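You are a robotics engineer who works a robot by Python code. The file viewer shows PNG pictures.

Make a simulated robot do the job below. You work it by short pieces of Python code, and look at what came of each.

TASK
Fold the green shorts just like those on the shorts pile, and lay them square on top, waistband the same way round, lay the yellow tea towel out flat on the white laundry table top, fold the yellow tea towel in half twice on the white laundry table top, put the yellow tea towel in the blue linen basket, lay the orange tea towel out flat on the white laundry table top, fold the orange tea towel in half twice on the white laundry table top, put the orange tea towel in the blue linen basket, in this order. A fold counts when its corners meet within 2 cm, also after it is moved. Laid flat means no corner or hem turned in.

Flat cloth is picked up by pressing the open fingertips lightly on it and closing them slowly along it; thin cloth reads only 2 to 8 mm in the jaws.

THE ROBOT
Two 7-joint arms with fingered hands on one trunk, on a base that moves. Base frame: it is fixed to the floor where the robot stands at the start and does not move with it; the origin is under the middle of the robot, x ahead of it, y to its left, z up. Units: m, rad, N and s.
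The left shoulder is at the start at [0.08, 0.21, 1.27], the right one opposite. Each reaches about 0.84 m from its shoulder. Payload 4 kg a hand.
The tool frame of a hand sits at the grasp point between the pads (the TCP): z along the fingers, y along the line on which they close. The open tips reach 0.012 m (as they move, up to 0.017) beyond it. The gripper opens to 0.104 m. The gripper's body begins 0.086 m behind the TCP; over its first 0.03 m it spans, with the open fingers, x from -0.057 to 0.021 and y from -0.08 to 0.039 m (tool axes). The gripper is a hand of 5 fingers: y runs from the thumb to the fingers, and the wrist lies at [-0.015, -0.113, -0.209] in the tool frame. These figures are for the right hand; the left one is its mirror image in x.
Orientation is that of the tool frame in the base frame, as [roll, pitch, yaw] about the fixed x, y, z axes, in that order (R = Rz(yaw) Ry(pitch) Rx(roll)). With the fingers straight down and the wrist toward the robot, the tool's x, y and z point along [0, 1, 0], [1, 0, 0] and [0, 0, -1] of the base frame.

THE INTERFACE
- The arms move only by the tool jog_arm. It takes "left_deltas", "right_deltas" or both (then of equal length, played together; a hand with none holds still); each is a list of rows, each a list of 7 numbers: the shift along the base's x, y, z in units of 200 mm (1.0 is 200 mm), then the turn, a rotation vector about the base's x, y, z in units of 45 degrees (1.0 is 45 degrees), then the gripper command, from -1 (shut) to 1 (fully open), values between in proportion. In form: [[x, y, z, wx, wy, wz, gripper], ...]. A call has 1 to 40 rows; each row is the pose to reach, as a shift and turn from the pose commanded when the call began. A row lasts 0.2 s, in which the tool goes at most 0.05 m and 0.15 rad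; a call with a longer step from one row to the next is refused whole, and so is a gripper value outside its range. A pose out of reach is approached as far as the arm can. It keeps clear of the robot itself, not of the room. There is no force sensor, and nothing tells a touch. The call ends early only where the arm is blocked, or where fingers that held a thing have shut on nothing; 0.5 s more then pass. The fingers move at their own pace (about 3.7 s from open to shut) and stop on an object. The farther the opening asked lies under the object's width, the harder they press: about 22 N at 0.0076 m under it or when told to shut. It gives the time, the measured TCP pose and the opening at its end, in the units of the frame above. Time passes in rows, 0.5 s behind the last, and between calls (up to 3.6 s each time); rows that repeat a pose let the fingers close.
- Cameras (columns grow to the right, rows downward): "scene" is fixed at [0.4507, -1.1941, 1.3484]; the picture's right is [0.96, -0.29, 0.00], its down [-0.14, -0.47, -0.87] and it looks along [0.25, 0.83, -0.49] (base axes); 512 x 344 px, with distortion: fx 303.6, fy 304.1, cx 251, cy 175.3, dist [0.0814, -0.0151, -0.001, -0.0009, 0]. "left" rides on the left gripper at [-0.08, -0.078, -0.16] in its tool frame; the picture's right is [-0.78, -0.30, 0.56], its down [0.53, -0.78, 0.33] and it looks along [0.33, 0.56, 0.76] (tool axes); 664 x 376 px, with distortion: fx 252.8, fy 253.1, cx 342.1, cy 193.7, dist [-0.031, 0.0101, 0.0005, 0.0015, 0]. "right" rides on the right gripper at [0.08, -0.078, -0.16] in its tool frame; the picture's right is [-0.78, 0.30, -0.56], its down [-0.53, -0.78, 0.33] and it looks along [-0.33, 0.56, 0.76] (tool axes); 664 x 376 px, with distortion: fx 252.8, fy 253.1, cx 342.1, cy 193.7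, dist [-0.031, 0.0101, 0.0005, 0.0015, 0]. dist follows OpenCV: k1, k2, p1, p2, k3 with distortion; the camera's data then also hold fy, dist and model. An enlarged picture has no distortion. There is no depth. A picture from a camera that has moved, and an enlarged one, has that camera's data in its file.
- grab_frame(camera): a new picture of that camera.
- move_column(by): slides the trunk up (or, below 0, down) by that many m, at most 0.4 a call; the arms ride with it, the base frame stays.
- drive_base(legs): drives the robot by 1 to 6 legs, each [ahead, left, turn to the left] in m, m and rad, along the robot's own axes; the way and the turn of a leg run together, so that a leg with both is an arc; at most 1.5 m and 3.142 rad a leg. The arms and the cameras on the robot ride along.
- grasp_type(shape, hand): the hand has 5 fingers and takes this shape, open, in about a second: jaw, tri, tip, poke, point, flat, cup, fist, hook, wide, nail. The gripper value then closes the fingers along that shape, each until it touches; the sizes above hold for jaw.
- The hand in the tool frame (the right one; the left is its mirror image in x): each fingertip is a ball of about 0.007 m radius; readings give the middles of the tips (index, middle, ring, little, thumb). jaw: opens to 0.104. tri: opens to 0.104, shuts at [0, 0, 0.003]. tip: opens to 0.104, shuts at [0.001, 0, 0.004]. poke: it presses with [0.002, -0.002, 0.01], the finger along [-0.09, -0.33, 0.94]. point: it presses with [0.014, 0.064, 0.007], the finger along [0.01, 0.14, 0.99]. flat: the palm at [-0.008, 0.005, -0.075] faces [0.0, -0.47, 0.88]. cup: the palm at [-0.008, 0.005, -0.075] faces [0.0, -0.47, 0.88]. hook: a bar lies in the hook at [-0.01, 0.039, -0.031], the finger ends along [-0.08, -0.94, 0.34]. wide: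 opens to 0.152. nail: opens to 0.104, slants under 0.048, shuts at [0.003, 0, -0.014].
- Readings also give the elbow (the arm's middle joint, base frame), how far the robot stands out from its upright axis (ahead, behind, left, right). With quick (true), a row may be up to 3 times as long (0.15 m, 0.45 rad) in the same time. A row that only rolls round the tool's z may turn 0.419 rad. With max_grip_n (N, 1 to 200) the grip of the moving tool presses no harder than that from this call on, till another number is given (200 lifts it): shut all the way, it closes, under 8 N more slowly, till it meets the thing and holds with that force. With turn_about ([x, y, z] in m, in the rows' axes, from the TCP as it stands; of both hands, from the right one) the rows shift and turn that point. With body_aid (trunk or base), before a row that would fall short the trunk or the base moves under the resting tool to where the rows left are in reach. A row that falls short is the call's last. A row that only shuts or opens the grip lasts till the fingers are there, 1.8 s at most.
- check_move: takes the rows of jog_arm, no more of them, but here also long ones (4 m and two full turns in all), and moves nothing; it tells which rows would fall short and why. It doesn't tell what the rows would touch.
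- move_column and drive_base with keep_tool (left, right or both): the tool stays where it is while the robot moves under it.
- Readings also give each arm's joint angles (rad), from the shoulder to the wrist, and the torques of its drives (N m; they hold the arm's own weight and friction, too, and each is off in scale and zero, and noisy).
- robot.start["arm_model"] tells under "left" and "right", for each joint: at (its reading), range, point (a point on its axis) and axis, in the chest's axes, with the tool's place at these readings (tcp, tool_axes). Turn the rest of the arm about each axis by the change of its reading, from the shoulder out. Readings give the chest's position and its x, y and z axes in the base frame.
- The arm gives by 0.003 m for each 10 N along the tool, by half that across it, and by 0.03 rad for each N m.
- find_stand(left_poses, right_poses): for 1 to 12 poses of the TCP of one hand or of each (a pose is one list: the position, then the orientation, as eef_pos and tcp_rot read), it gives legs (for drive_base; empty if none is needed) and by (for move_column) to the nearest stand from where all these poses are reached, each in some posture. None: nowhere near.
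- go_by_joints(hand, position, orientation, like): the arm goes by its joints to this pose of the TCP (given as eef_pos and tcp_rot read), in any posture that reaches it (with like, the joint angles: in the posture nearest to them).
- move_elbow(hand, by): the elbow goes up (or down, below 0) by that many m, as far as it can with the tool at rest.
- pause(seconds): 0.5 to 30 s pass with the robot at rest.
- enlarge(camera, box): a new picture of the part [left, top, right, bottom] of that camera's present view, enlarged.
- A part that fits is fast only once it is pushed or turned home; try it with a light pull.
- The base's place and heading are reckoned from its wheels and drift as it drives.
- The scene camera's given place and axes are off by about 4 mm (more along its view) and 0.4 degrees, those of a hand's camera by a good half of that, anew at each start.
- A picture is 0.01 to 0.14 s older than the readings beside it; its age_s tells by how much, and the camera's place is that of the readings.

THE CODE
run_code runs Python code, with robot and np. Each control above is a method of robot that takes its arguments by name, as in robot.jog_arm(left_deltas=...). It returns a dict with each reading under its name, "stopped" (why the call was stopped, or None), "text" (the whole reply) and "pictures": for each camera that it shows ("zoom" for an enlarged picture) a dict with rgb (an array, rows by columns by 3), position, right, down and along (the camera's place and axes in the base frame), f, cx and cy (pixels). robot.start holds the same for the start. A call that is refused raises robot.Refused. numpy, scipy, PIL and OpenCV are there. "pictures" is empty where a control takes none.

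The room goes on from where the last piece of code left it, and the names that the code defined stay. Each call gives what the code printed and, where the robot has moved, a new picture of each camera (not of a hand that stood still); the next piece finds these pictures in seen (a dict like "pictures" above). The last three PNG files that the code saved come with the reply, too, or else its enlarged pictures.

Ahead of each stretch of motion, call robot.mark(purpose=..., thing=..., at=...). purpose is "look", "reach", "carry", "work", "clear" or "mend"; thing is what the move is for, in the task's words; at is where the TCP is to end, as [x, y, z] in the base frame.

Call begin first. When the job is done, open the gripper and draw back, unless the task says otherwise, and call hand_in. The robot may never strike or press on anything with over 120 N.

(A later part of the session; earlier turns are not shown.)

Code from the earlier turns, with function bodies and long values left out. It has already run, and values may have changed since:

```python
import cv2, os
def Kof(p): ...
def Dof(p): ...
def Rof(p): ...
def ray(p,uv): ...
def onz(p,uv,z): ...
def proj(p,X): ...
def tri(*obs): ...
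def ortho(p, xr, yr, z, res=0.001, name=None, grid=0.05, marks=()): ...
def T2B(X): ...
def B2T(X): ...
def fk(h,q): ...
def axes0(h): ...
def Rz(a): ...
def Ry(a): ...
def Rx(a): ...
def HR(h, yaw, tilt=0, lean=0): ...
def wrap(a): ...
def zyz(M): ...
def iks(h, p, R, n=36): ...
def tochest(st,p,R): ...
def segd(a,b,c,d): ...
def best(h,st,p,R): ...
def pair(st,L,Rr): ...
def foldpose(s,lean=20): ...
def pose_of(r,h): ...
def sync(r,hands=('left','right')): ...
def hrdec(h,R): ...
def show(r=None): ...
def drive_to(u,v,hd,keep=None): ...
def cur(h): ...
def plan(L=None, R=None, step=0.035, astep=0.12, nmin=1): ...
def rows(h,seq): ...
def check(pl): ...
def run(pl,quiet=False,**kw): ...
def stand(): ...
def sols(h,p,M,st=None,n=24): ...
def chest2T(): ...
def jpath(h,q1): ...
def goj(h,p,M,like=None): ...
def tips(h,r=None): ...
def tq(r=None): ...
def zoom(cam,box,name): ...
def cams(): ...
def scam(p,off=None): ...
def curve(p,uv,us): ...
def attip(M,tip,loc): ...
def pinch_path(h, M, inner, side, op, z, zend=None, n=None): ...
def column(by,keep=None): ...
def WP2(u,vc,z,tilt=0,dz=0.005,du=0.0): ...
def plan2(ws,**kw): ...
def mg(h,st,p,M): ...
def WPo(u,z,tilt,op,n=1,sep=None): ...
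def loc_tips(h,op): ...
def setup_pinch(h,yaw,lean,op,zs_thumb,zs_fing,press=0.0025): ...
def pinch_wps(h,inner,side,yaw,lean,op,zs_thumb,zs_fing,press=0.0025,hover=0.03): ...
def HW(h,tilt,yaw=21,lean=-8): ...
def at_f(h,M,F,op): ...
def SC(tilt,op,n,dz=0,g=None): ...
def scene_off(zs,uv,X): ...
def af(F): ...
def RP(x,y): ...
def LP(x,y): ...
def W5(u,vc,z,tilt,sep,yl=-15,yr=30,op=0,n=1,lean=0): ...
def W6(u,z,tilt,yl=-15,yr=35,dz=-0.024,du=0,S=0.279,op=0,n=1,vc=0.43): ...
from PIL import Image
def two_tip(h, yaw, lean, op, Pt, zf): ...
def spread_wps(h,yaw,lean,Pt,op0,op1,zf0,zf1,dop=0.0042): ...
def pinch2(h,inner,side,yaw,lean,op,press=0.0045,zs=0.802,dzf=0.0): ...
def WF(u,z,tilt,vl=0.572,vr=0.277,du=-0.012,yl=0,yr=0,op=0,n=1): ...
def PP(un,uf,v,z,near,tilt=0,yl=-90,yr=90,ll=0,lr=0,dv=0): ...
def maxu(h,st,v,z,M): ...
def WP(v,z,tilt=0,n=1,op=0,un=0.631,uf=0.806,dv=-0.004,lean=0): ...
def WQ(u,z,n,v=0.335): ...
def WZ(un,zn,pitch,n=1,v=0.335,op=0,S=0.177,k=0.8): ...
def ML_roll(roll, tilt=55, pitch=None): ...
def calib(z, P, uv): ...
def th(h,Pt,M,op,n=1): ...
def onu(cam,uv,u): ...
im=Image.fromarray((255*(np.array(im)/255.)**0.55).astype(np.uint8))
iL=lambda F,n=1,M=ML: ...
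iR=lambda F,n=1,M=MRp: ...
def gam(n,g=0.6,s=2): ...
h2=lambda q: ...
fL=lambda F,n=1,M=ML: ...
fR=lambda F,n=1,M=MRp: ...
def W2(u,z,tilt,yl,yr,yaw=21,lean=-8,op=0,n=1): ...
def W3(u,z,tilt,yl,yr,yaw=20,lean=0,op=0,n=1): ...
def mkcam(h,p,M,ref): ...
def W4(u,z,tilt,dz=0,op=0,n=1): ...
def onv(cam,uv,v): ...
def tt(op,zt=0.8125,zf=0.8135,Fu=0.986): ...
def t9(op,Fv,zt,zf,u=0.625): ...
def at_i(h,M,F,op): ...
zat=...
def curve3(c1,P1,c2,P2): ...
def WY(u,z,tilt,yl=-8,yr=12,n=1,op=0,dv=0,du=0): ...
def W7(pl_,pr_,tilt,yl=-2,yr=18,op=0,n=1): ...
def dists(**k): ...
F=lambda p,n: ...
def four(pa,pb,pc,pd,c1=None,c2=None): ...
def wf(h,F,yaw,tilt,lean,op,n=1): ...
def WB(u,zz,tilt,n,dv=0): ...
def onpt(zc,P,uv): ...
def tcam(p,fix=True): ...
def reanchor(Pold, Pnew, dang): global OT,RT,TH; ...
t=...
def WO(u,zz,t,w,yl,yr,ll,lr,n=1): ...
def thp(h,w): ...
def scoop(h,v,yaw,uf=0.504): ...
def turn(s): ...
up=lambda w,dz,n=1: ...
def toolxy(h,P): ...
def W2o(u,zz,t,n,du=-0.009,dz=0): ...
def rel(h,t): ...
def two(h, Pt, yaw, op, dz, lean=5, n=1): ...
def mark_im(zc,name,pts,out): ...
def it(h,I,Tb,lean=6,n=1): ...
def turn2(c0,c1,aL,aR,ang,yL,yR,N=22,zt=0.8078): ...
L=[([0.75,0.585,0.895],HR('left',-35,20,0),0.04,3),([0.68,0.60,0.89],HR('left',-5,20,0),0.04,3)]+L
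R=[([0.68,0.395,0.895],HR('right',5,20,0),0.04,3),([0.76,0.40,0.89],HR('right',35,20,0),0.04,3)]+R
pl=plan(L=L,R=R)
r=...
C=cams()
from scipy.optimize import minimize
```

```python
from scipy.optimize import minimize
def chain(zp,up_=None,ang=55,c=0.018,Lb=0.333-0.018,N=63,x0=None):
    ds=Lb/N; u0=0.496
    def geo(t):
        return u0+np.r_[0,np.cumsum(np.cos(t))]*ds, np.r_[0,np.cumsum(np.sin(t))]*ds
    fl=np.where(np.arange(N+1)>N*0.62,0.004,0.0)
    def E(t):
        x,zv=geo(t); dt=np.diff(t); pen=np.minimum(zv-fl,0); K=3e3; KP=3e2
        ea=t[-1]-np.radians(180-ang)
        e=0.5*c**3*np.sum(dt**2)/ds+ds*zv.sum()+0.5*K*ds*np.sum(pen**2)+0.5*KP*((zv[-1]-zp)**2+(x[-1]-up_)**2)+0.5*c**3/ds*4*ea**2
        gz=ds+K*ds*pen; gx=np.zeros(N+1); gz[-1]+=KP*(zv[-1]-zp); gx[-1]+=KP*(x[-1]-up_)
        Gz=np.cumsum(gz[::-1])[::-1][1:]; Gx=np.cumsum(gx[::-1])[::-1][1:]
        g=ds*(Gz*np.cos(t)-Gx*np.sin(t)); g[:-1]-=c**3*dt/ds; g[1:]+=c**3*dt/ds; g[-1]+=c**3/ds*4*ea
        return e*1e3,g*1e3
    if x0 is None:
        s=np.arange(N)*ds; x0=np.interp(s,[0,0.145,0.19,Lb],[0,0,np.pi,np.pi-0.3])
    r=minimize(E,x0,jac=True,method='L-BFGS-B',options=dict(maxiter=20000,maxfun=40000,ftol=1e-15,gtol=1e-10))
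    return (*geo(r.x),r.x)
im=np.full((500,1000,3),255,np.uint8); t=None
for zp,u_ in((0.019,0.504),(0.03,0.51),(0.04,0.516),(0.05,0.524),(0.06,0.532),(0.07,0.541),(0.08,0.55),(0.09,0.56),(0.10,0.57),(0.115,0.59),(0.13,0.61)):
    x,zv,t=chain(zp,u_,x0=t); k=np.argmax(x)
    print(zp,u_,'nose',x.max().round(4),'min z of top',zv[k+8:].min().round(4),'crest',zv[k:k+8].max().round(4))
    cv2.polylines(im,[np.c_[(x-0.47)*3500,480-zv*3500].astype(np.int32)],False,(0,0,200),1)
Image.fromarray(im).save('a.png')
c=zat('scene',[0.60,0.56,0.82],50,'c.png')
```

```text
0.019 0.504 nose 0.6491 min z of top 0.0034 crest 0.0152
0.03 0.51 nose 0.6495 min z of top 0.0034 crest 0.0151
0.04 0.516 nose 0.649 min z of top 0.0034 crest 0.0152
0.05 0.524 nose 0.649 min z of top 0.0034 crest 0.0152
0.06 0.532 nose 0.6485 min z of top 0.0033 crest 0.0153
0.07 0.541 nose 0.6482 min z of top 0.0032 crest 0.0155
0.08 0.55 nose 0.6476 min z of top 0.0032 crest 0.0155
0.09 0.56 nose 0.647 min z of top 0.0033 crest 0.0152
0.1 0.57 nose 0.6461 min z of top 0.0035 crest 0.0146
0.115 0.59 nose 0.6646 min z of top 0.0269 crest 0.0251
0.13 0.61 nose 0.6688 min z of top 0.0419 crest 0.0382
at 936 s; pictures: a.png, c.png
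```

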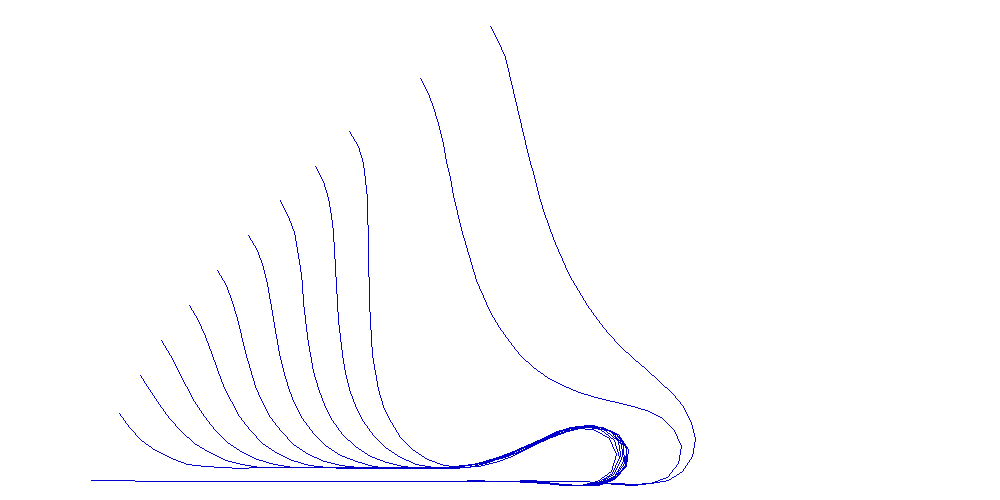

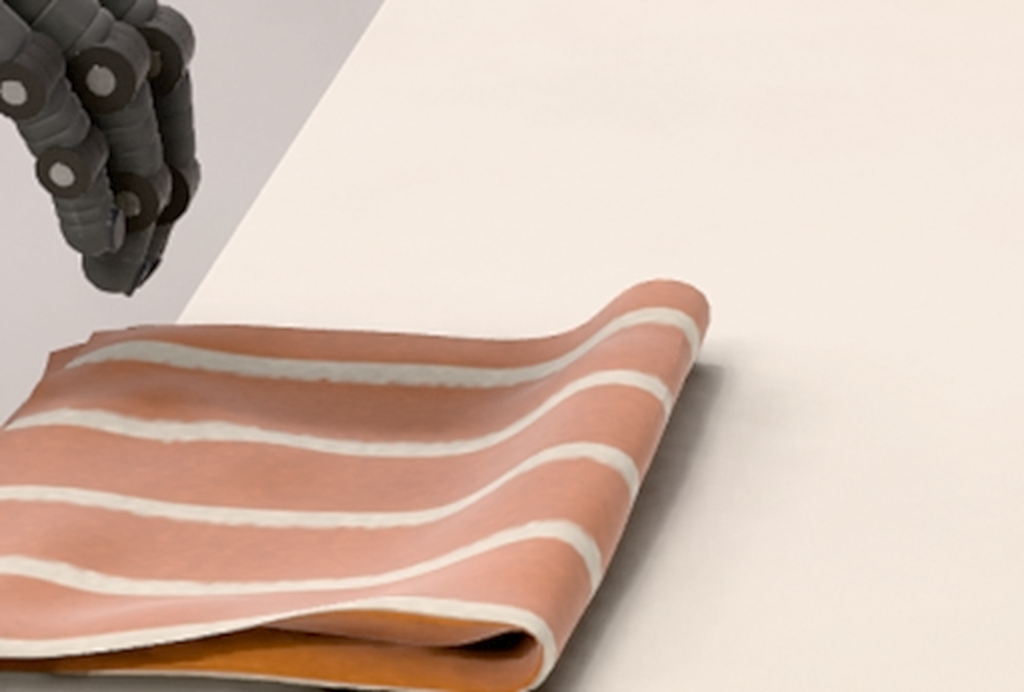

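```python
vl,vr=0.595,0.405
def sc(h,v,yaw,P): return [th(h,[u_,v,z_],HR(h,yaw,t_,0),op,n) for u_,z_,t_,op,n in P]
L=sc('left',vl,-10,[(0.452,0.845,36,0.052,3),(0.450,0.795,48,0.055,2),(0.463,0.776,52,0.055,2),(0.483,0.783,52,0.052,2),(0.4845,0.798,48,0.046,2),(0.487,0.8095,44,0.040,2)])
R=sc('right',vr,10,[(0.447,0.845,36,0.052,3),(0.445,0.798,48,0.055,2),(0.458,0.781,52,0.055,2),(0.476,0.788,52,0.052,2),(0.4775,0.801,48,0.046,2),(0.480,0.811,44,0.040,2)])
pl=plan(L=L,R=R); r=check(pl)
robot.mark(purpose='mend',thing='orange tea towel',at=T2B(L[-1][0]).tolist())
NOSE0=c
if 'every row' in r['text']: r=run(pl)
C=cams()
z=zat('left',[0.495,0.60,0.81],150,'a.png')
z2=zat('right',[0.49,0.405,0.81],150,'b.png')
c=zat('scene',[0.50,0.42,0.81],40,'c.png')
print(tips('left').round(4)); print(tips('right').round(4))
```

```text
13 rows: every row is in reach
left fingertips at the last pose, as now bent (base frame): [[0.707, 0.309, 0.849], [0.717, 0.323, 0.849], [0.724, 0.338, 0.851], [0.727, 0.355, 0.861], [0.675, 0.339, 0.808]]
right fingertips at the last pose, as now bent (base frame): [[0.632, 0.163, 0.849], [0.628, 0.146, 0.849], [0.622, 0.13, 0.852], [0.611, 0.117, 0.863], [0.589, 0.168, 0.809]]
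t 939.7 stopped None base [0.1405 0.5076] -0.3 chest z 1.2185
left T [0.5043 0.5914 0.8302] err mm [-0.2 -0.5 -0.5] rot err 0.1 open 0.0393 q [0.042, -0.717, -0.284, 1.845, 0.115, 0.274, -0.295] elbow [0.0096 0.7149 1.005 ]
right T [0.498  0.4075 0.8311] err mm [ 0.5 -0.6 -1.1] rot err 0.2 open 0.0416 q [0.227, -0.782, -0.262, 1.862, -0.588, 0.33, 0.347] elbow [0.0002 0.3434 1.019 ]
[[0.5253 0.582  0.8465]
 [0.5283 0.5979 0.8465]
 [0.5296 0.6152 0.85  ]
 [0.5248 0.6313 0.8604]
 [0.4868 0.5945 0.8094]]
[[0.5187 0.4166 0.847 ]
 [0.5217 0.4005 0.8463]
 [0.5231 0.3835 0.8499]
 [0.5177 0.3684 0.8605]
 [0.48   0.4046 0.8096]]
at 940 s; pictures: scene, right, left, a.png, b.png, c.png
```

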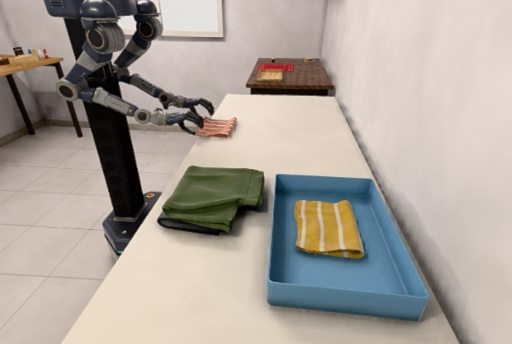

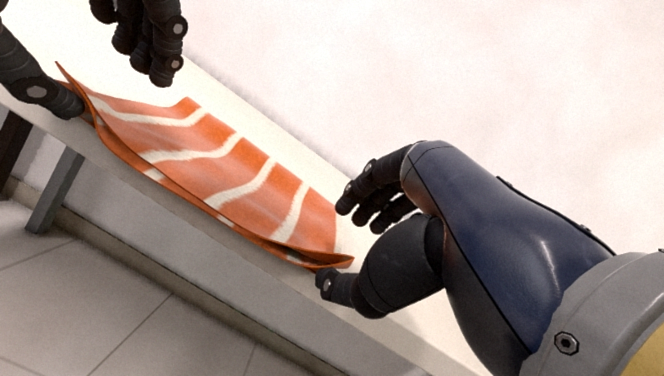

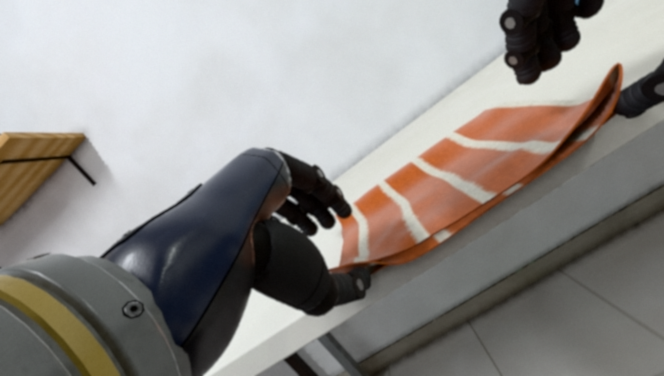

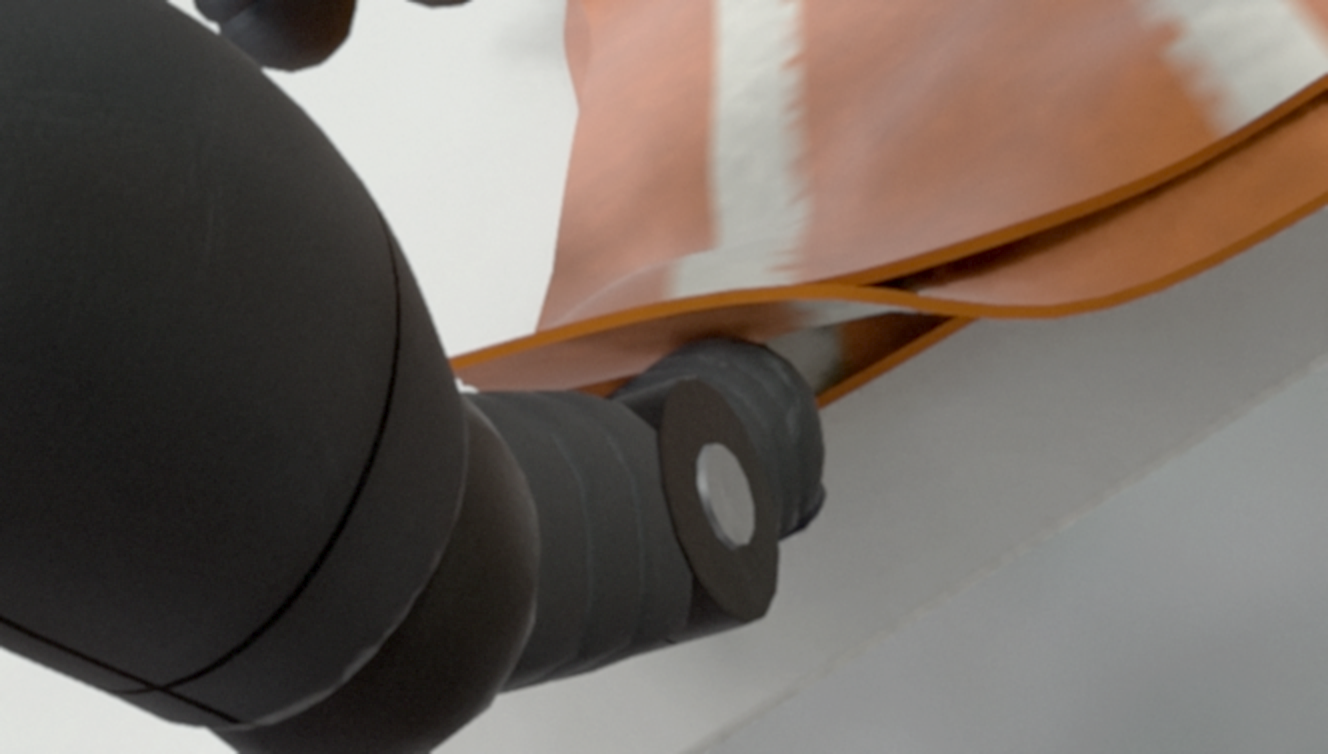

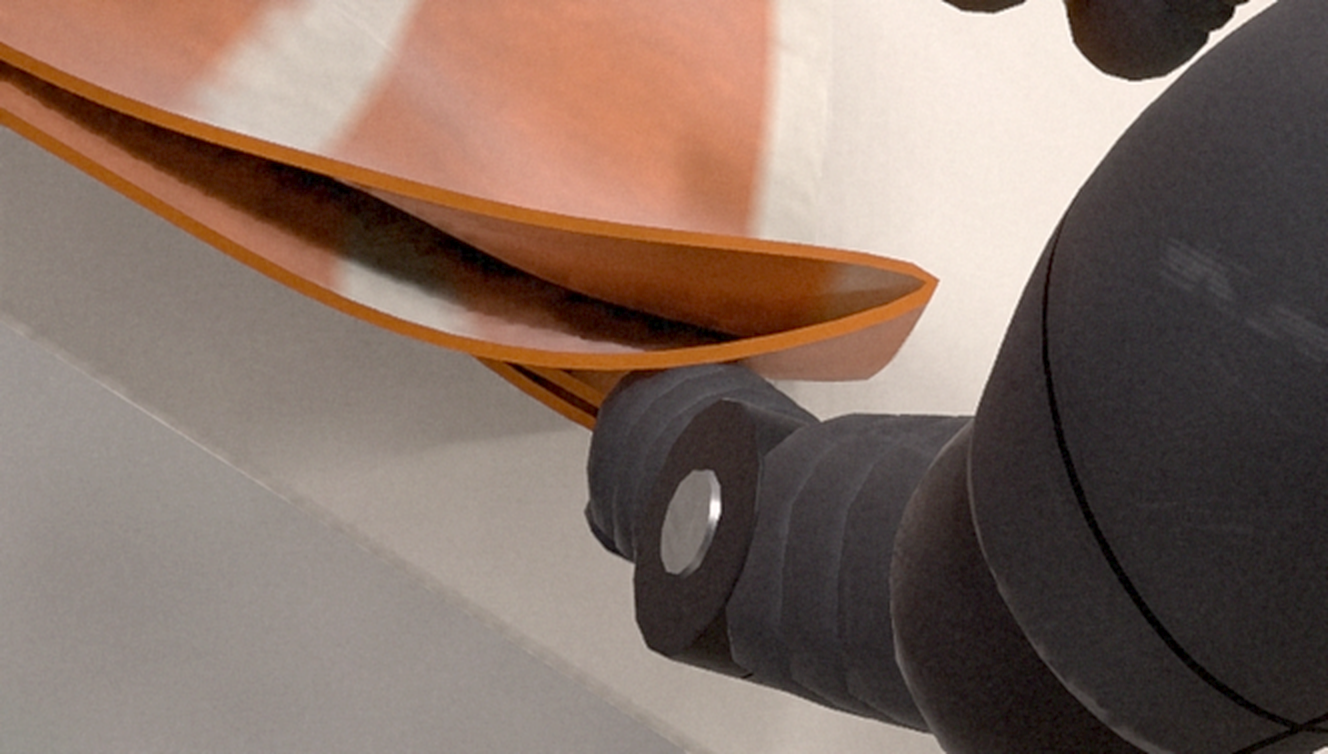

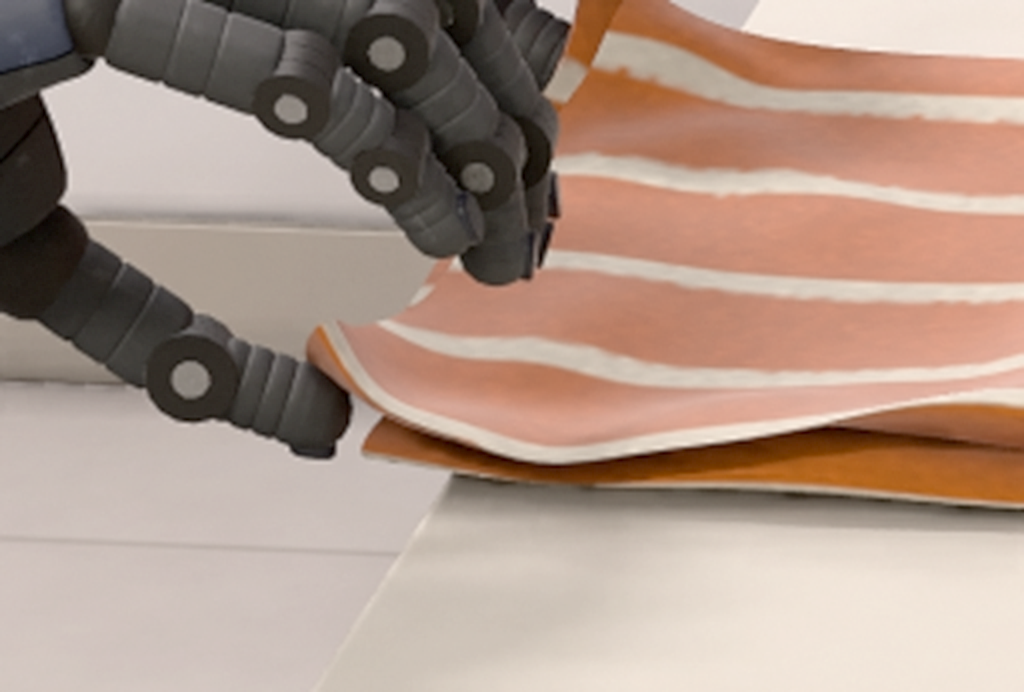

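```python
L=sc('left',vl,-10,[(0.491,0.8145,42,0.032,2),(0.498,0.8168,39,0.020,3),(0.4995,0.8172,36,0.0,5),(0.4995,0.8172,36,0.0,2)])
R=sc('right',vr,10,[(0.484,0.8165,42,0.032,2),(0.491,0.8195,39,0.020,3),(0.4925,0.820,36,0.0,5),(0.4925,0.820,36,0.0,2)])
robot.mark(purpose='mend',thing='orange tea towel',at=T2B(L[-1][0]).tolist())
r=run(plan(L=L,R=R),max_grip_n=12)
C=cams()
z=zat('left',[0.50,0.60,0.82],150,'a.png')
z2=zat('right',[0.495,0.405,0.82],150,'b.png')
c=zat('scene',[0.56,0.48,0.82],60,'c.png')
print(tips('left').round(4)); print(tips('right').round(4))
```

```text
t 942.6 stopped None base [0.1405 0.5076] -0.3 chest z 1.2185
left T [0.5036 0.594  0.8239] err mm [-0.2 -0.2 -0.1] rot err 0.1 open 0.0 q [0.127, -0.724, -0.318, 1.929, 0.108, 0.04, -0.326] elbow [0.009 0.697 1.006]
right T [0.497  0.4056 0.8261] err mm [ 0.2 -0.2 -0.7] rot err 0.1 open 0.0 q [0.096, -0.75, -0.253, 1.953, -0.597, 0.054, 0.408] elbow [0.0018 0.3133 1.012 ]
[[0.506  0.5872 0.8216]
 [0.5109 0.6044 0.8227]
 [0.5092 0.6208 0.8231]
 [0.5048 0.6379 0.8336]
 [0.4982 0.5959 0.8136]]
[[0.5018 0.4125 0.8249]
 [0.5047 0.397  0.8241]
 [0.5022 0.378  0.8266]
 [0.4987 0.3623 0.8366]
 [0.4913 0.4049 0.8179]]
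at 943 s; pictures: scene, right, left, a.png, b.png, c.png
```

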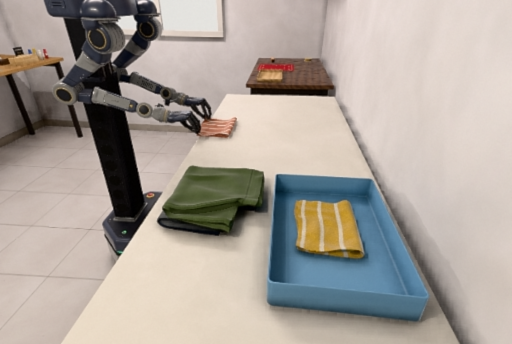

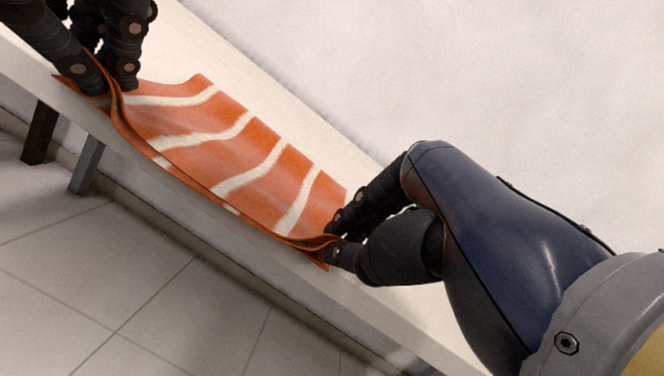

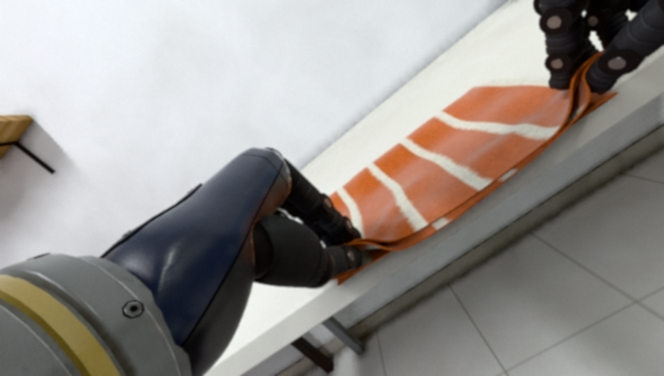

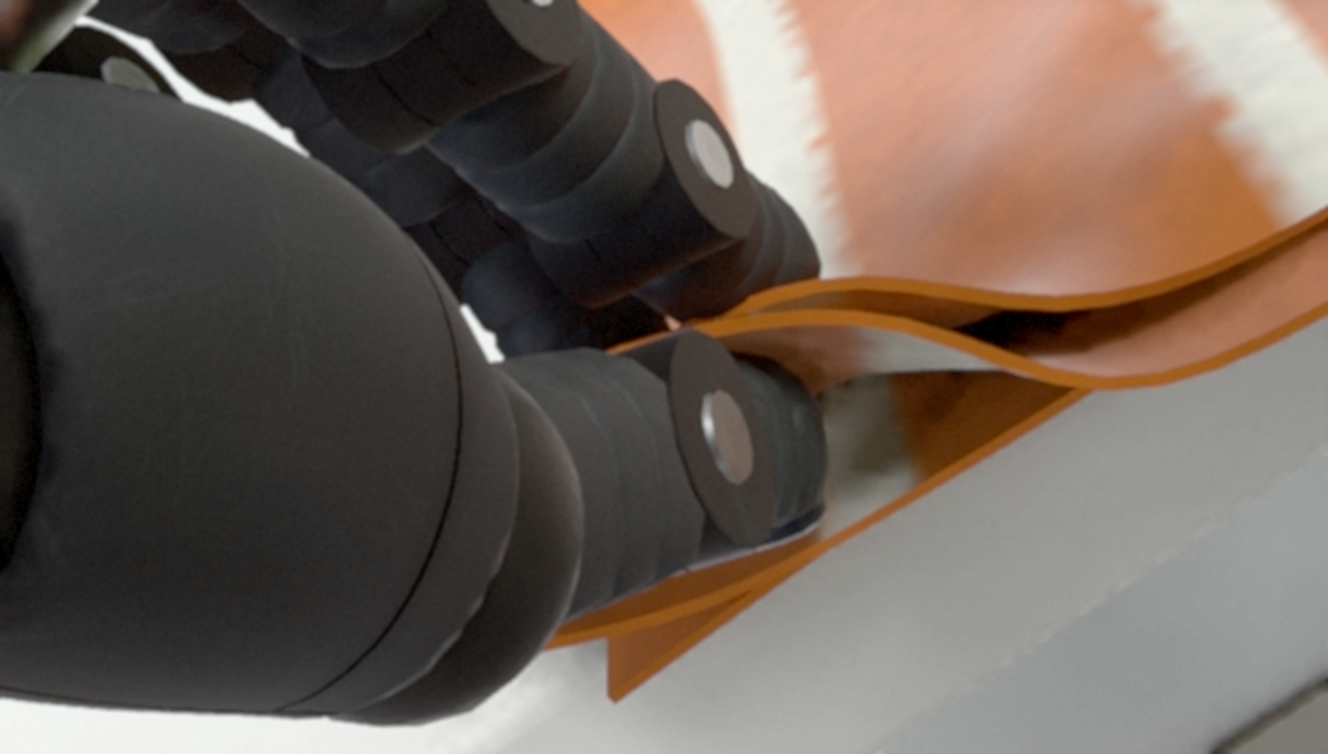

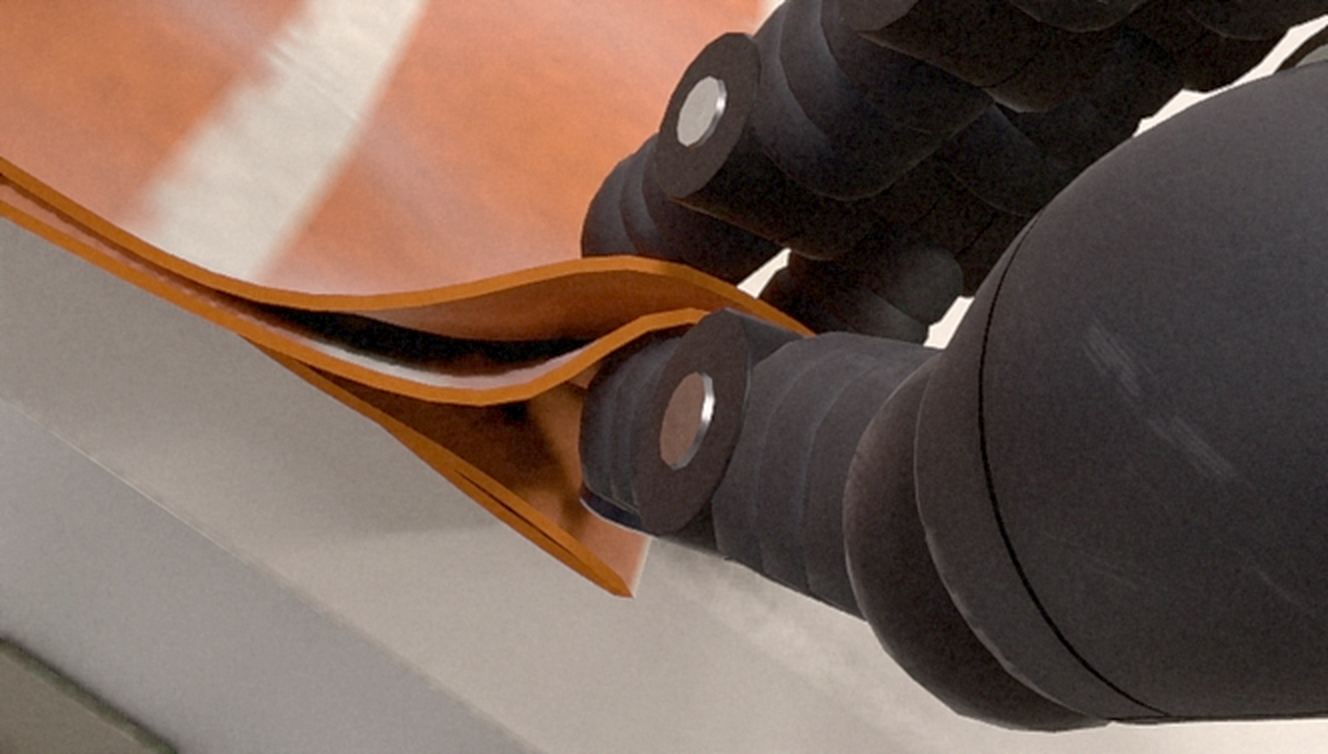

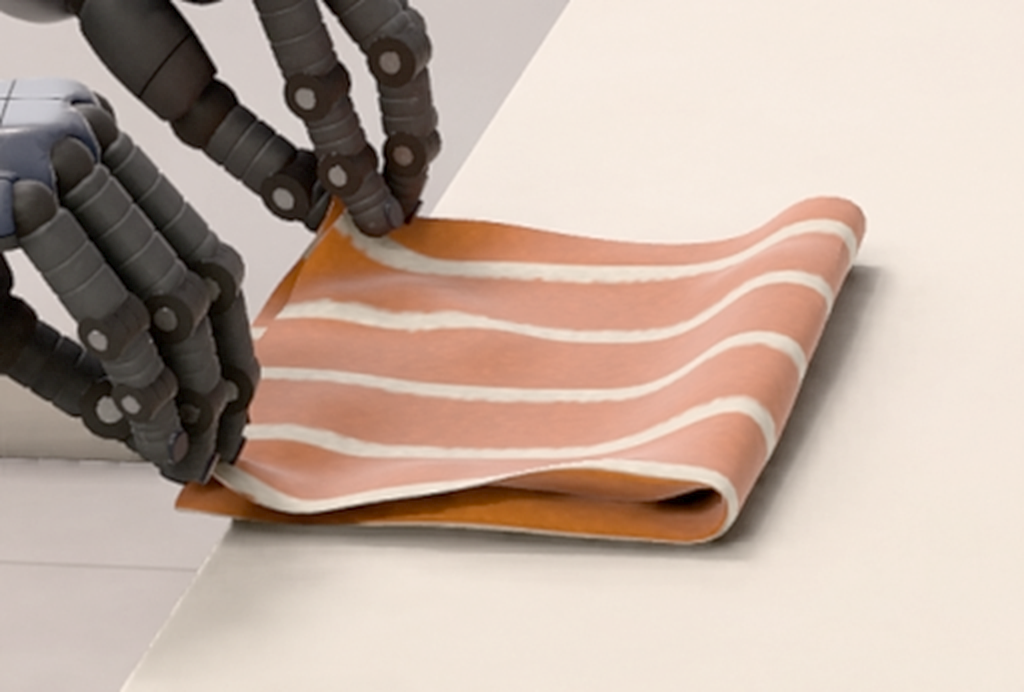

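```python
REF=c; REFL=cur('left'); REFR=cur('right')
def P2(u_,z_,t_,dv,n=1,dr=-0.008): return ([u_,0.594+dv,z_],HR('left',-10,t_,0),0,n),([u_+dr,0.4056+dv-0.001*(dv>0),z_+0.002],HR('right',10,t_,0),0,n)
S=[P2(0.514,0.842,36,0.0,2),P2(0.54,0.878,34,0.002,2),P2(0.578,0.915,31,0.006,2),P2(0.62,0.94,28,0.010,2),P2(0.65,0.947,26,0.010,2),
   P2(0.62,0.932,28,0.010,3),P2(0.592,0.910,30,0.010,3),P2(0.567,0.886,32,0.010,3)]
pl=plan(L=[s[0] for s in S],R=[s[1] for s in S]); r=check(pl)
robot.mark(purpose='mend',thing='orange tea towel',at=T2B(S[-1][0][0]).tolist())
if 'every row' in r['text']: r=run(pl)
C=cams()
c=zat('scene',[0.56,0.48,0.82],60,'c.png')
```

```text
19 rows: every row is in reach
left fingertips at the last pose, as now bent (base frame): [[0.753, 0.306, 0.884], [0.762, 0.319, 0.884], [0.768, 0.335, 0.885], [0.772, 0.351, 0.897], [0.747, 0.317, 0.876]]
right fingertips at the last pose, as now bent (base frame): [[0.674, 0.148, 0.886], [0.67, 0.131, 0.886], [0.659, 0.116, 0.888], [0.651, 0.103, 0.899], [0.66, 0.145, 0.879]]
t 947.8 stopped None base [0.1405 0.5076] -0.3 chest z 1.2192
left T [0.5667 0.6044 0.8862] err mm [-0.3  0.4  0.2] rot err 0.4 open 0.0 q [0.464, -0.536, -0.543, 2.093, 0.11, -0.45, -0.4] elbow [0.066  0.6516 0.97  ]
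right T [0.5587 0.4138 0.8878] err mm [-0.3 -0.8 -0.2] rot err 0.3 open 0.0 q [-0.223, -0.44, -0.157, 2.107, -0.433, -0.504, 0.391] elbow [0.0788 0.2627 0.956 ]
at 948 s; pictures: scene, right, left, c.png
```

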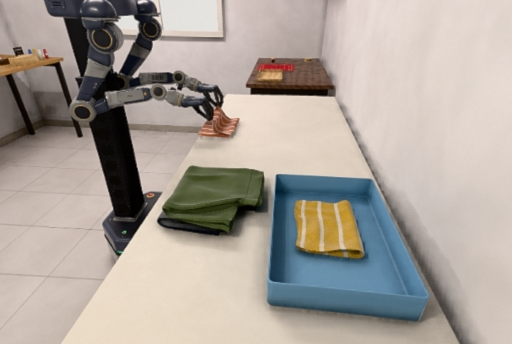

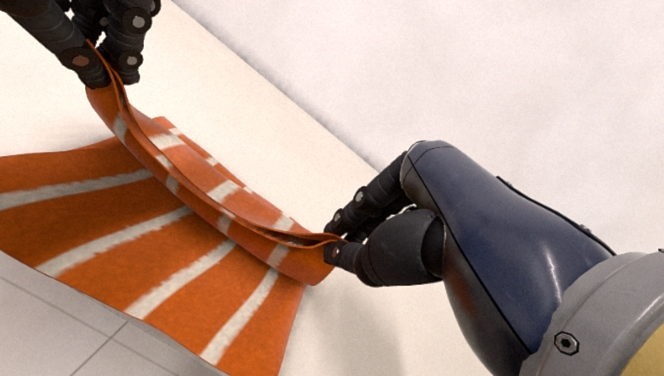

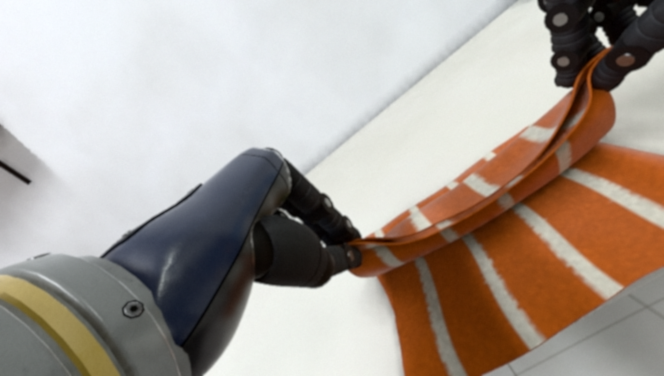

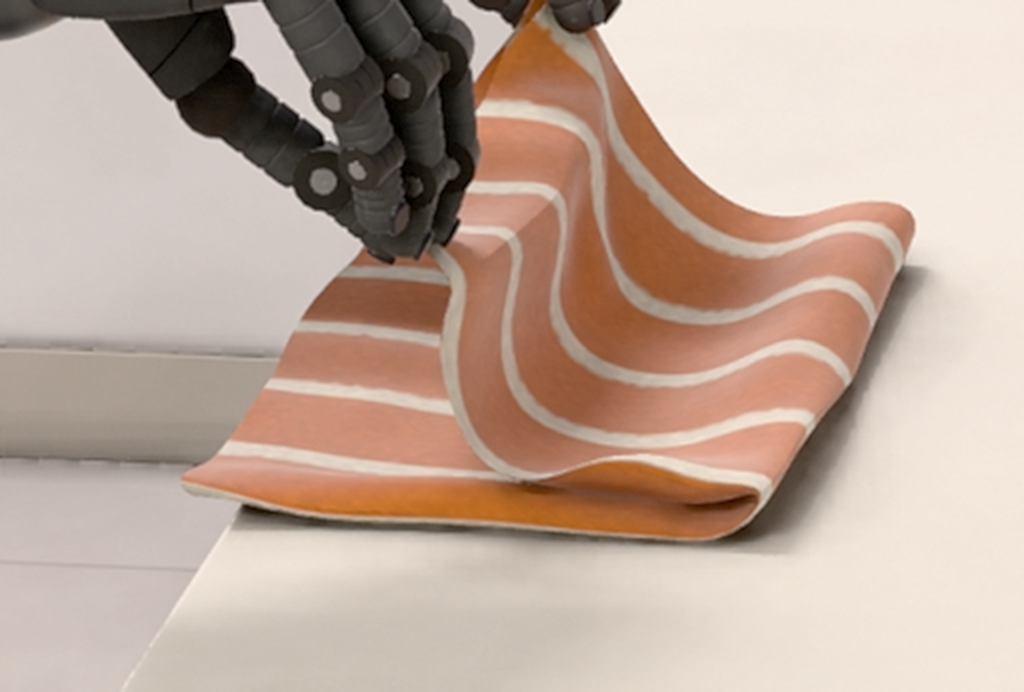

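```python
S=[P2(0.553,0.874,33,0.010,2,-0.010),P2(0.538,0.858,34,0.010,2,-0.010)]
robot.mark(purpose='mend',thing='orange tea towel',at=T2B(S[-1][0][0]).tolist())
r=run(plan(L=[s[0] for s in S],R=[s[1] for s in S]))
C=cams()
c=zat('scene',[0.56,0.48,0.82],60,'c.png')
```

```text
t 949.3 stopped None base [0.1405 0.5076] -0.3 chest z 1.2192
left T [0.5371 0.6039 0.858 ] err mm [-0.9 -0.1  0. ] rot err 0.1 open 0.0 q [0.264, -0.639, -0.375, 2.037, 0.218, -0.218, -0.464] elbow [0.0323 0.6747 0.99  ]
right T [0.5277 0.4145 0.8595] err mm [-0.3 -0.1 -0.5] rot err 0.3 open 0.0 q [-0.068, -0.609, -0.251, 2.049, -0.623, -0.243, 0.51] elbow [0.0337 0.2795 0.984 ]
at 949 s; pictures: scene, right, left, c.png
```

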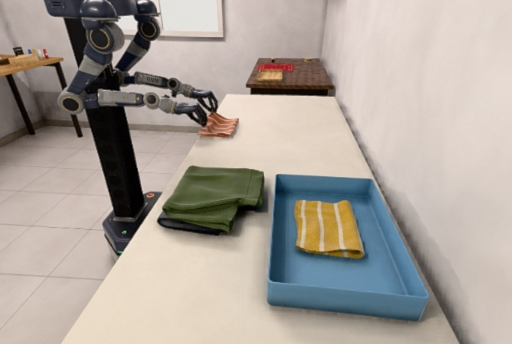

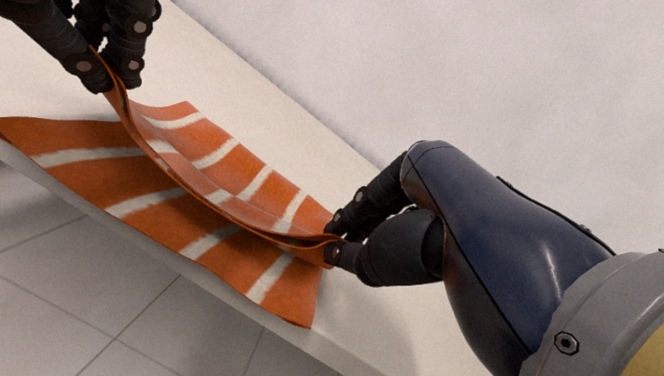

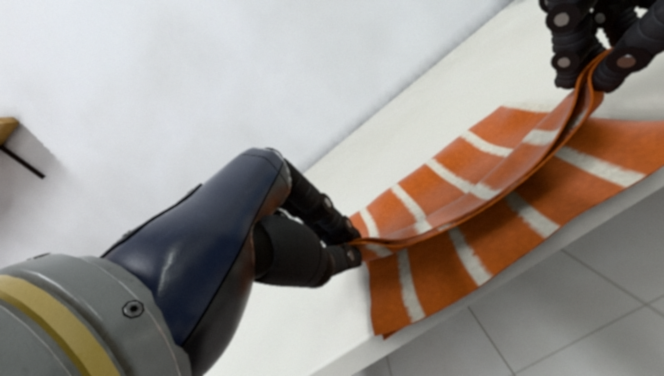

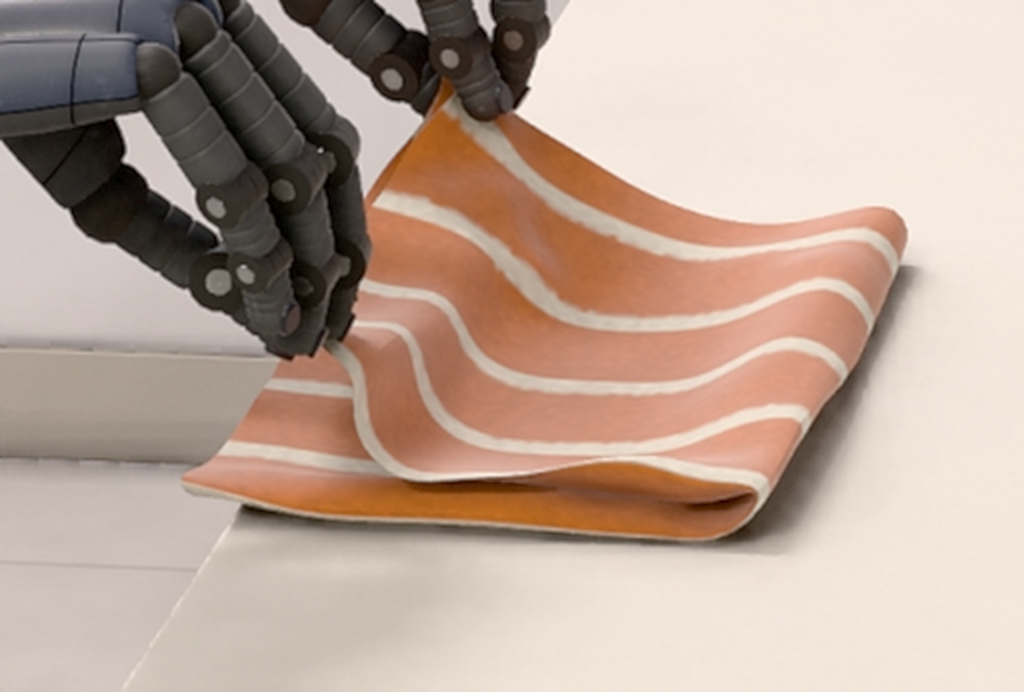

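```python
def P3(ul,zl,ur,zr,t_,n,vl_=0.6035,vr_=0.414): return ([ul,vl_,zl],HR('left',-10,t_,0),0,n),([ur,vr_,zr],HR('right',10,t_,0),0,n)
S=[P3(0.526,0.853,0.518,0.852,35,3),P3(0.517,0.839,0.509,0.840,36,3),P3(0.514,0.829,0.505,0.831,36,2)]
robot.mark(purpose='mend',thing='orange tea towel',at=T2B(S[-1][0][0]).tolist())
r=run(plan(L=[s[0] for s in S],R=[s[1] for s in S]))
C=cams()
z=zat('left',[0.51,0.60,0.82],150,'a.png')
z2=zat('right',[0.50,0.41,0.82],150,'b.png')
c=zat('scene',[0.56,0.48,0.82],60,'c.png')
```

```text
t 951.4 stopped None base [0.1405 0.5076] -0.3 chest z 1.2192
left T [0.513  0.604  0.8291] err mm [-1.   0.5  0.1] rot err 0.1 open 0.0 q [0.096, -0.693, -0.276, 1.944, 0.269, -0.002, -0.452] elbow [0.015  0.7031 1.001 ]
right T [0.5039 0.4139 0.8307] err mm [-1.1 -0.1 -0.3] rot err 0.3 open 0.0 q [0.127, -0.73, -0.302, 1.957, -0.714, 0.017, 0.503] elbow [0.0069 0.319  1.009 ]
at 951 s; pictures: scene, right, left, a.png, b.png, c.png
```

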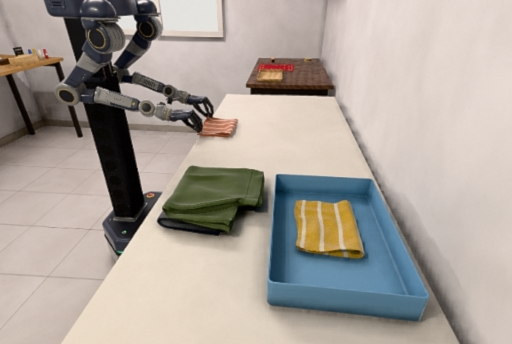

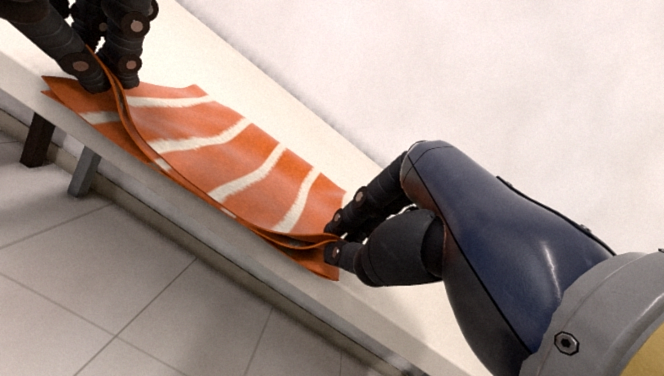

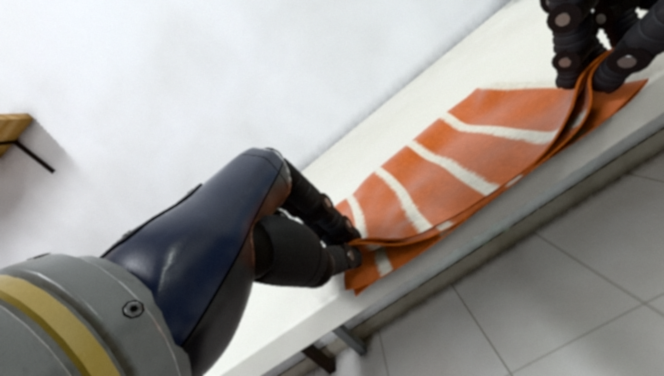

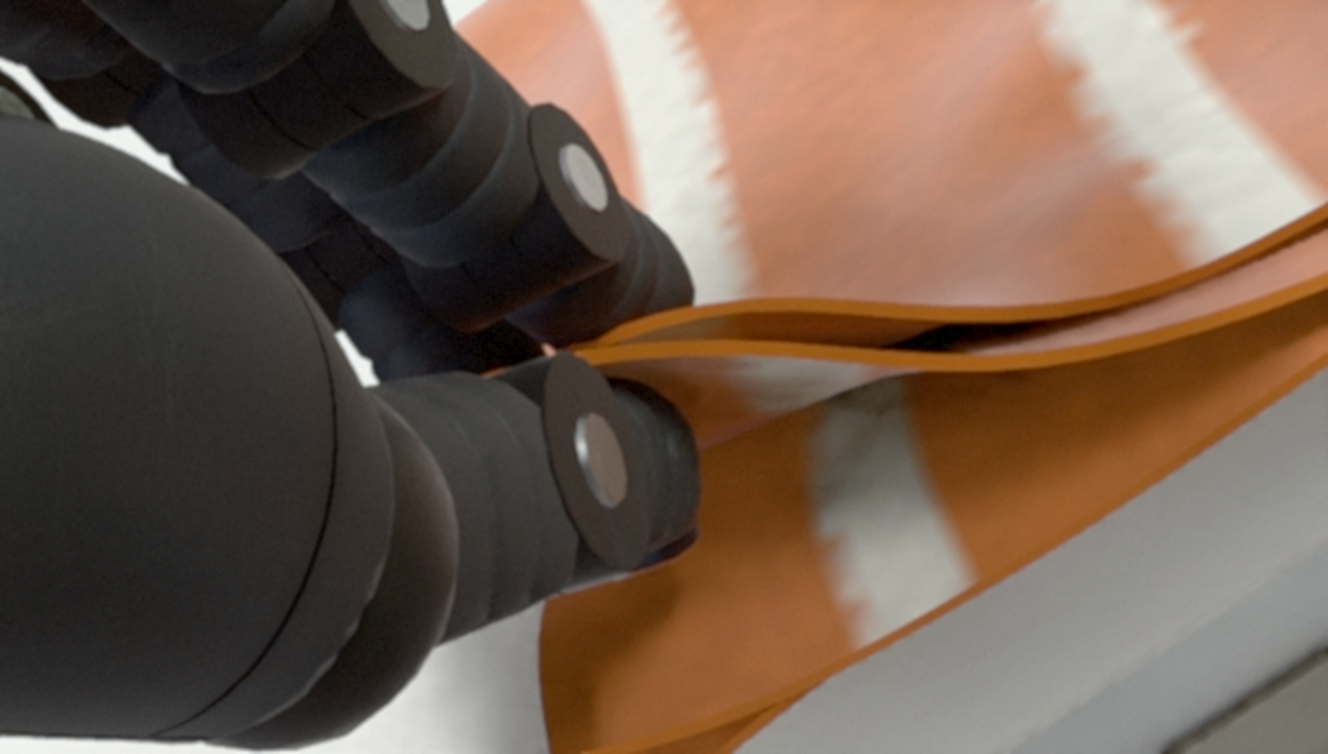

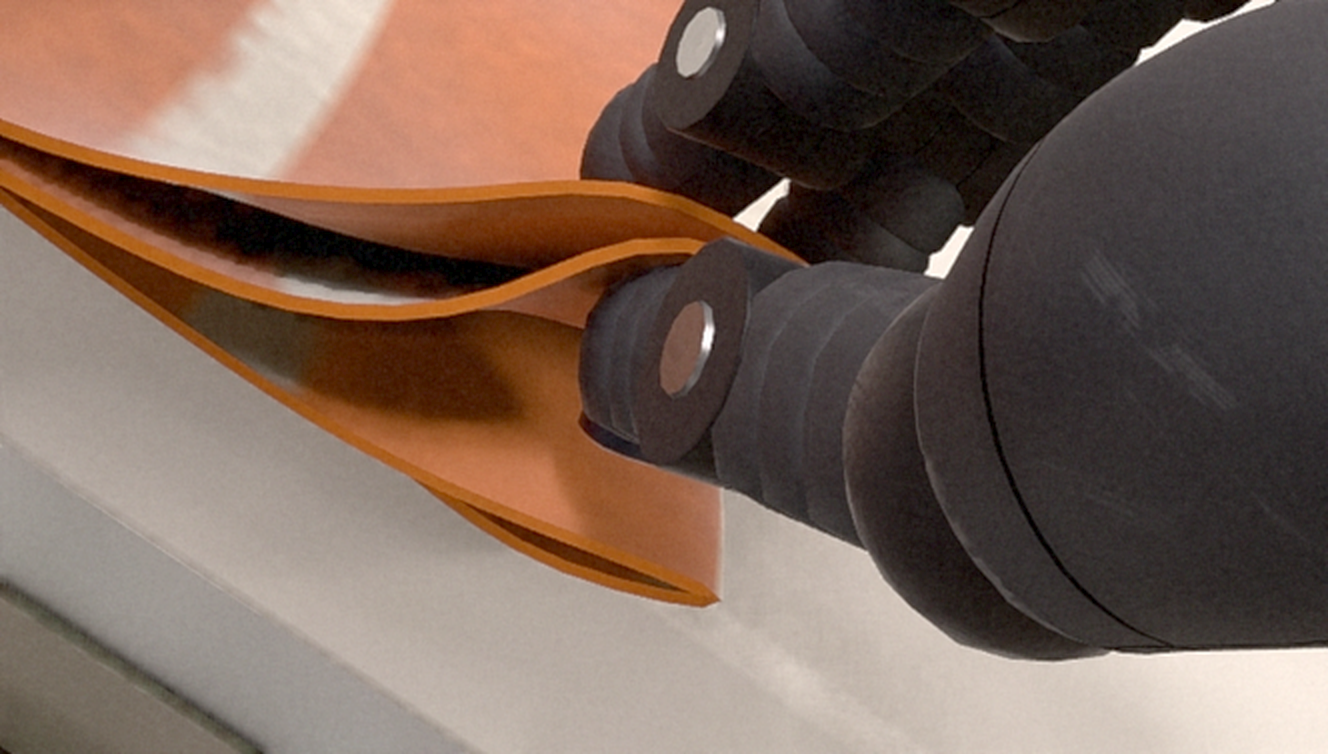

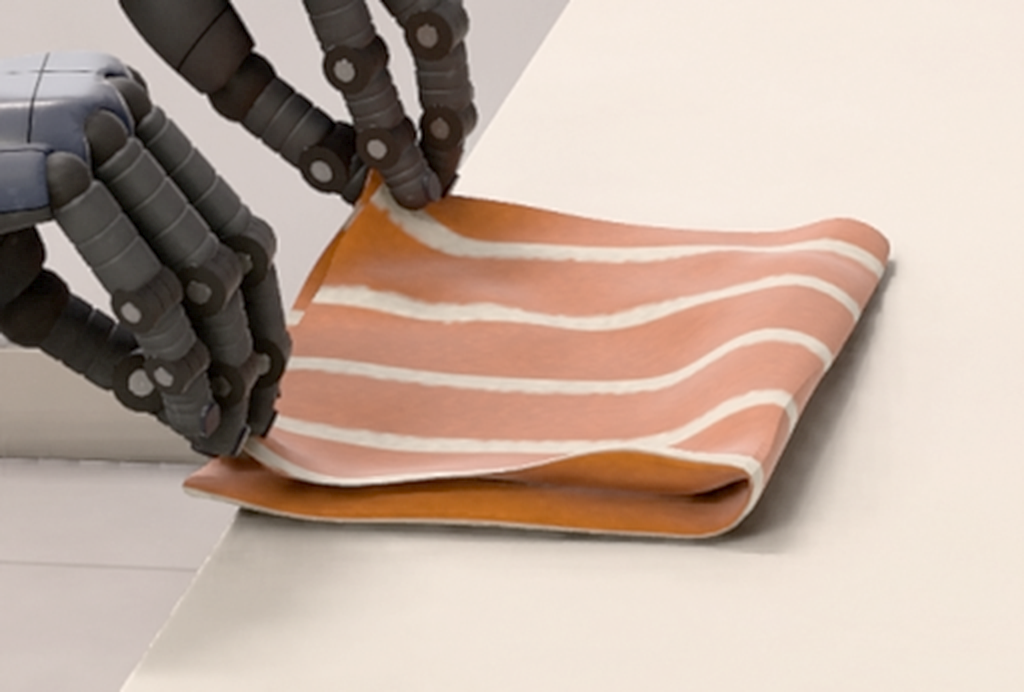

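```python
z=zoom('left',[310,235,420,297],'a.png'); gam('a.png',g=0.7)
z2=zoom('right',[10,40,150,120],'b.png'); gam('b.png',g=0.7)
```

```text
at 951 s; pictures: a.png, b.png
```

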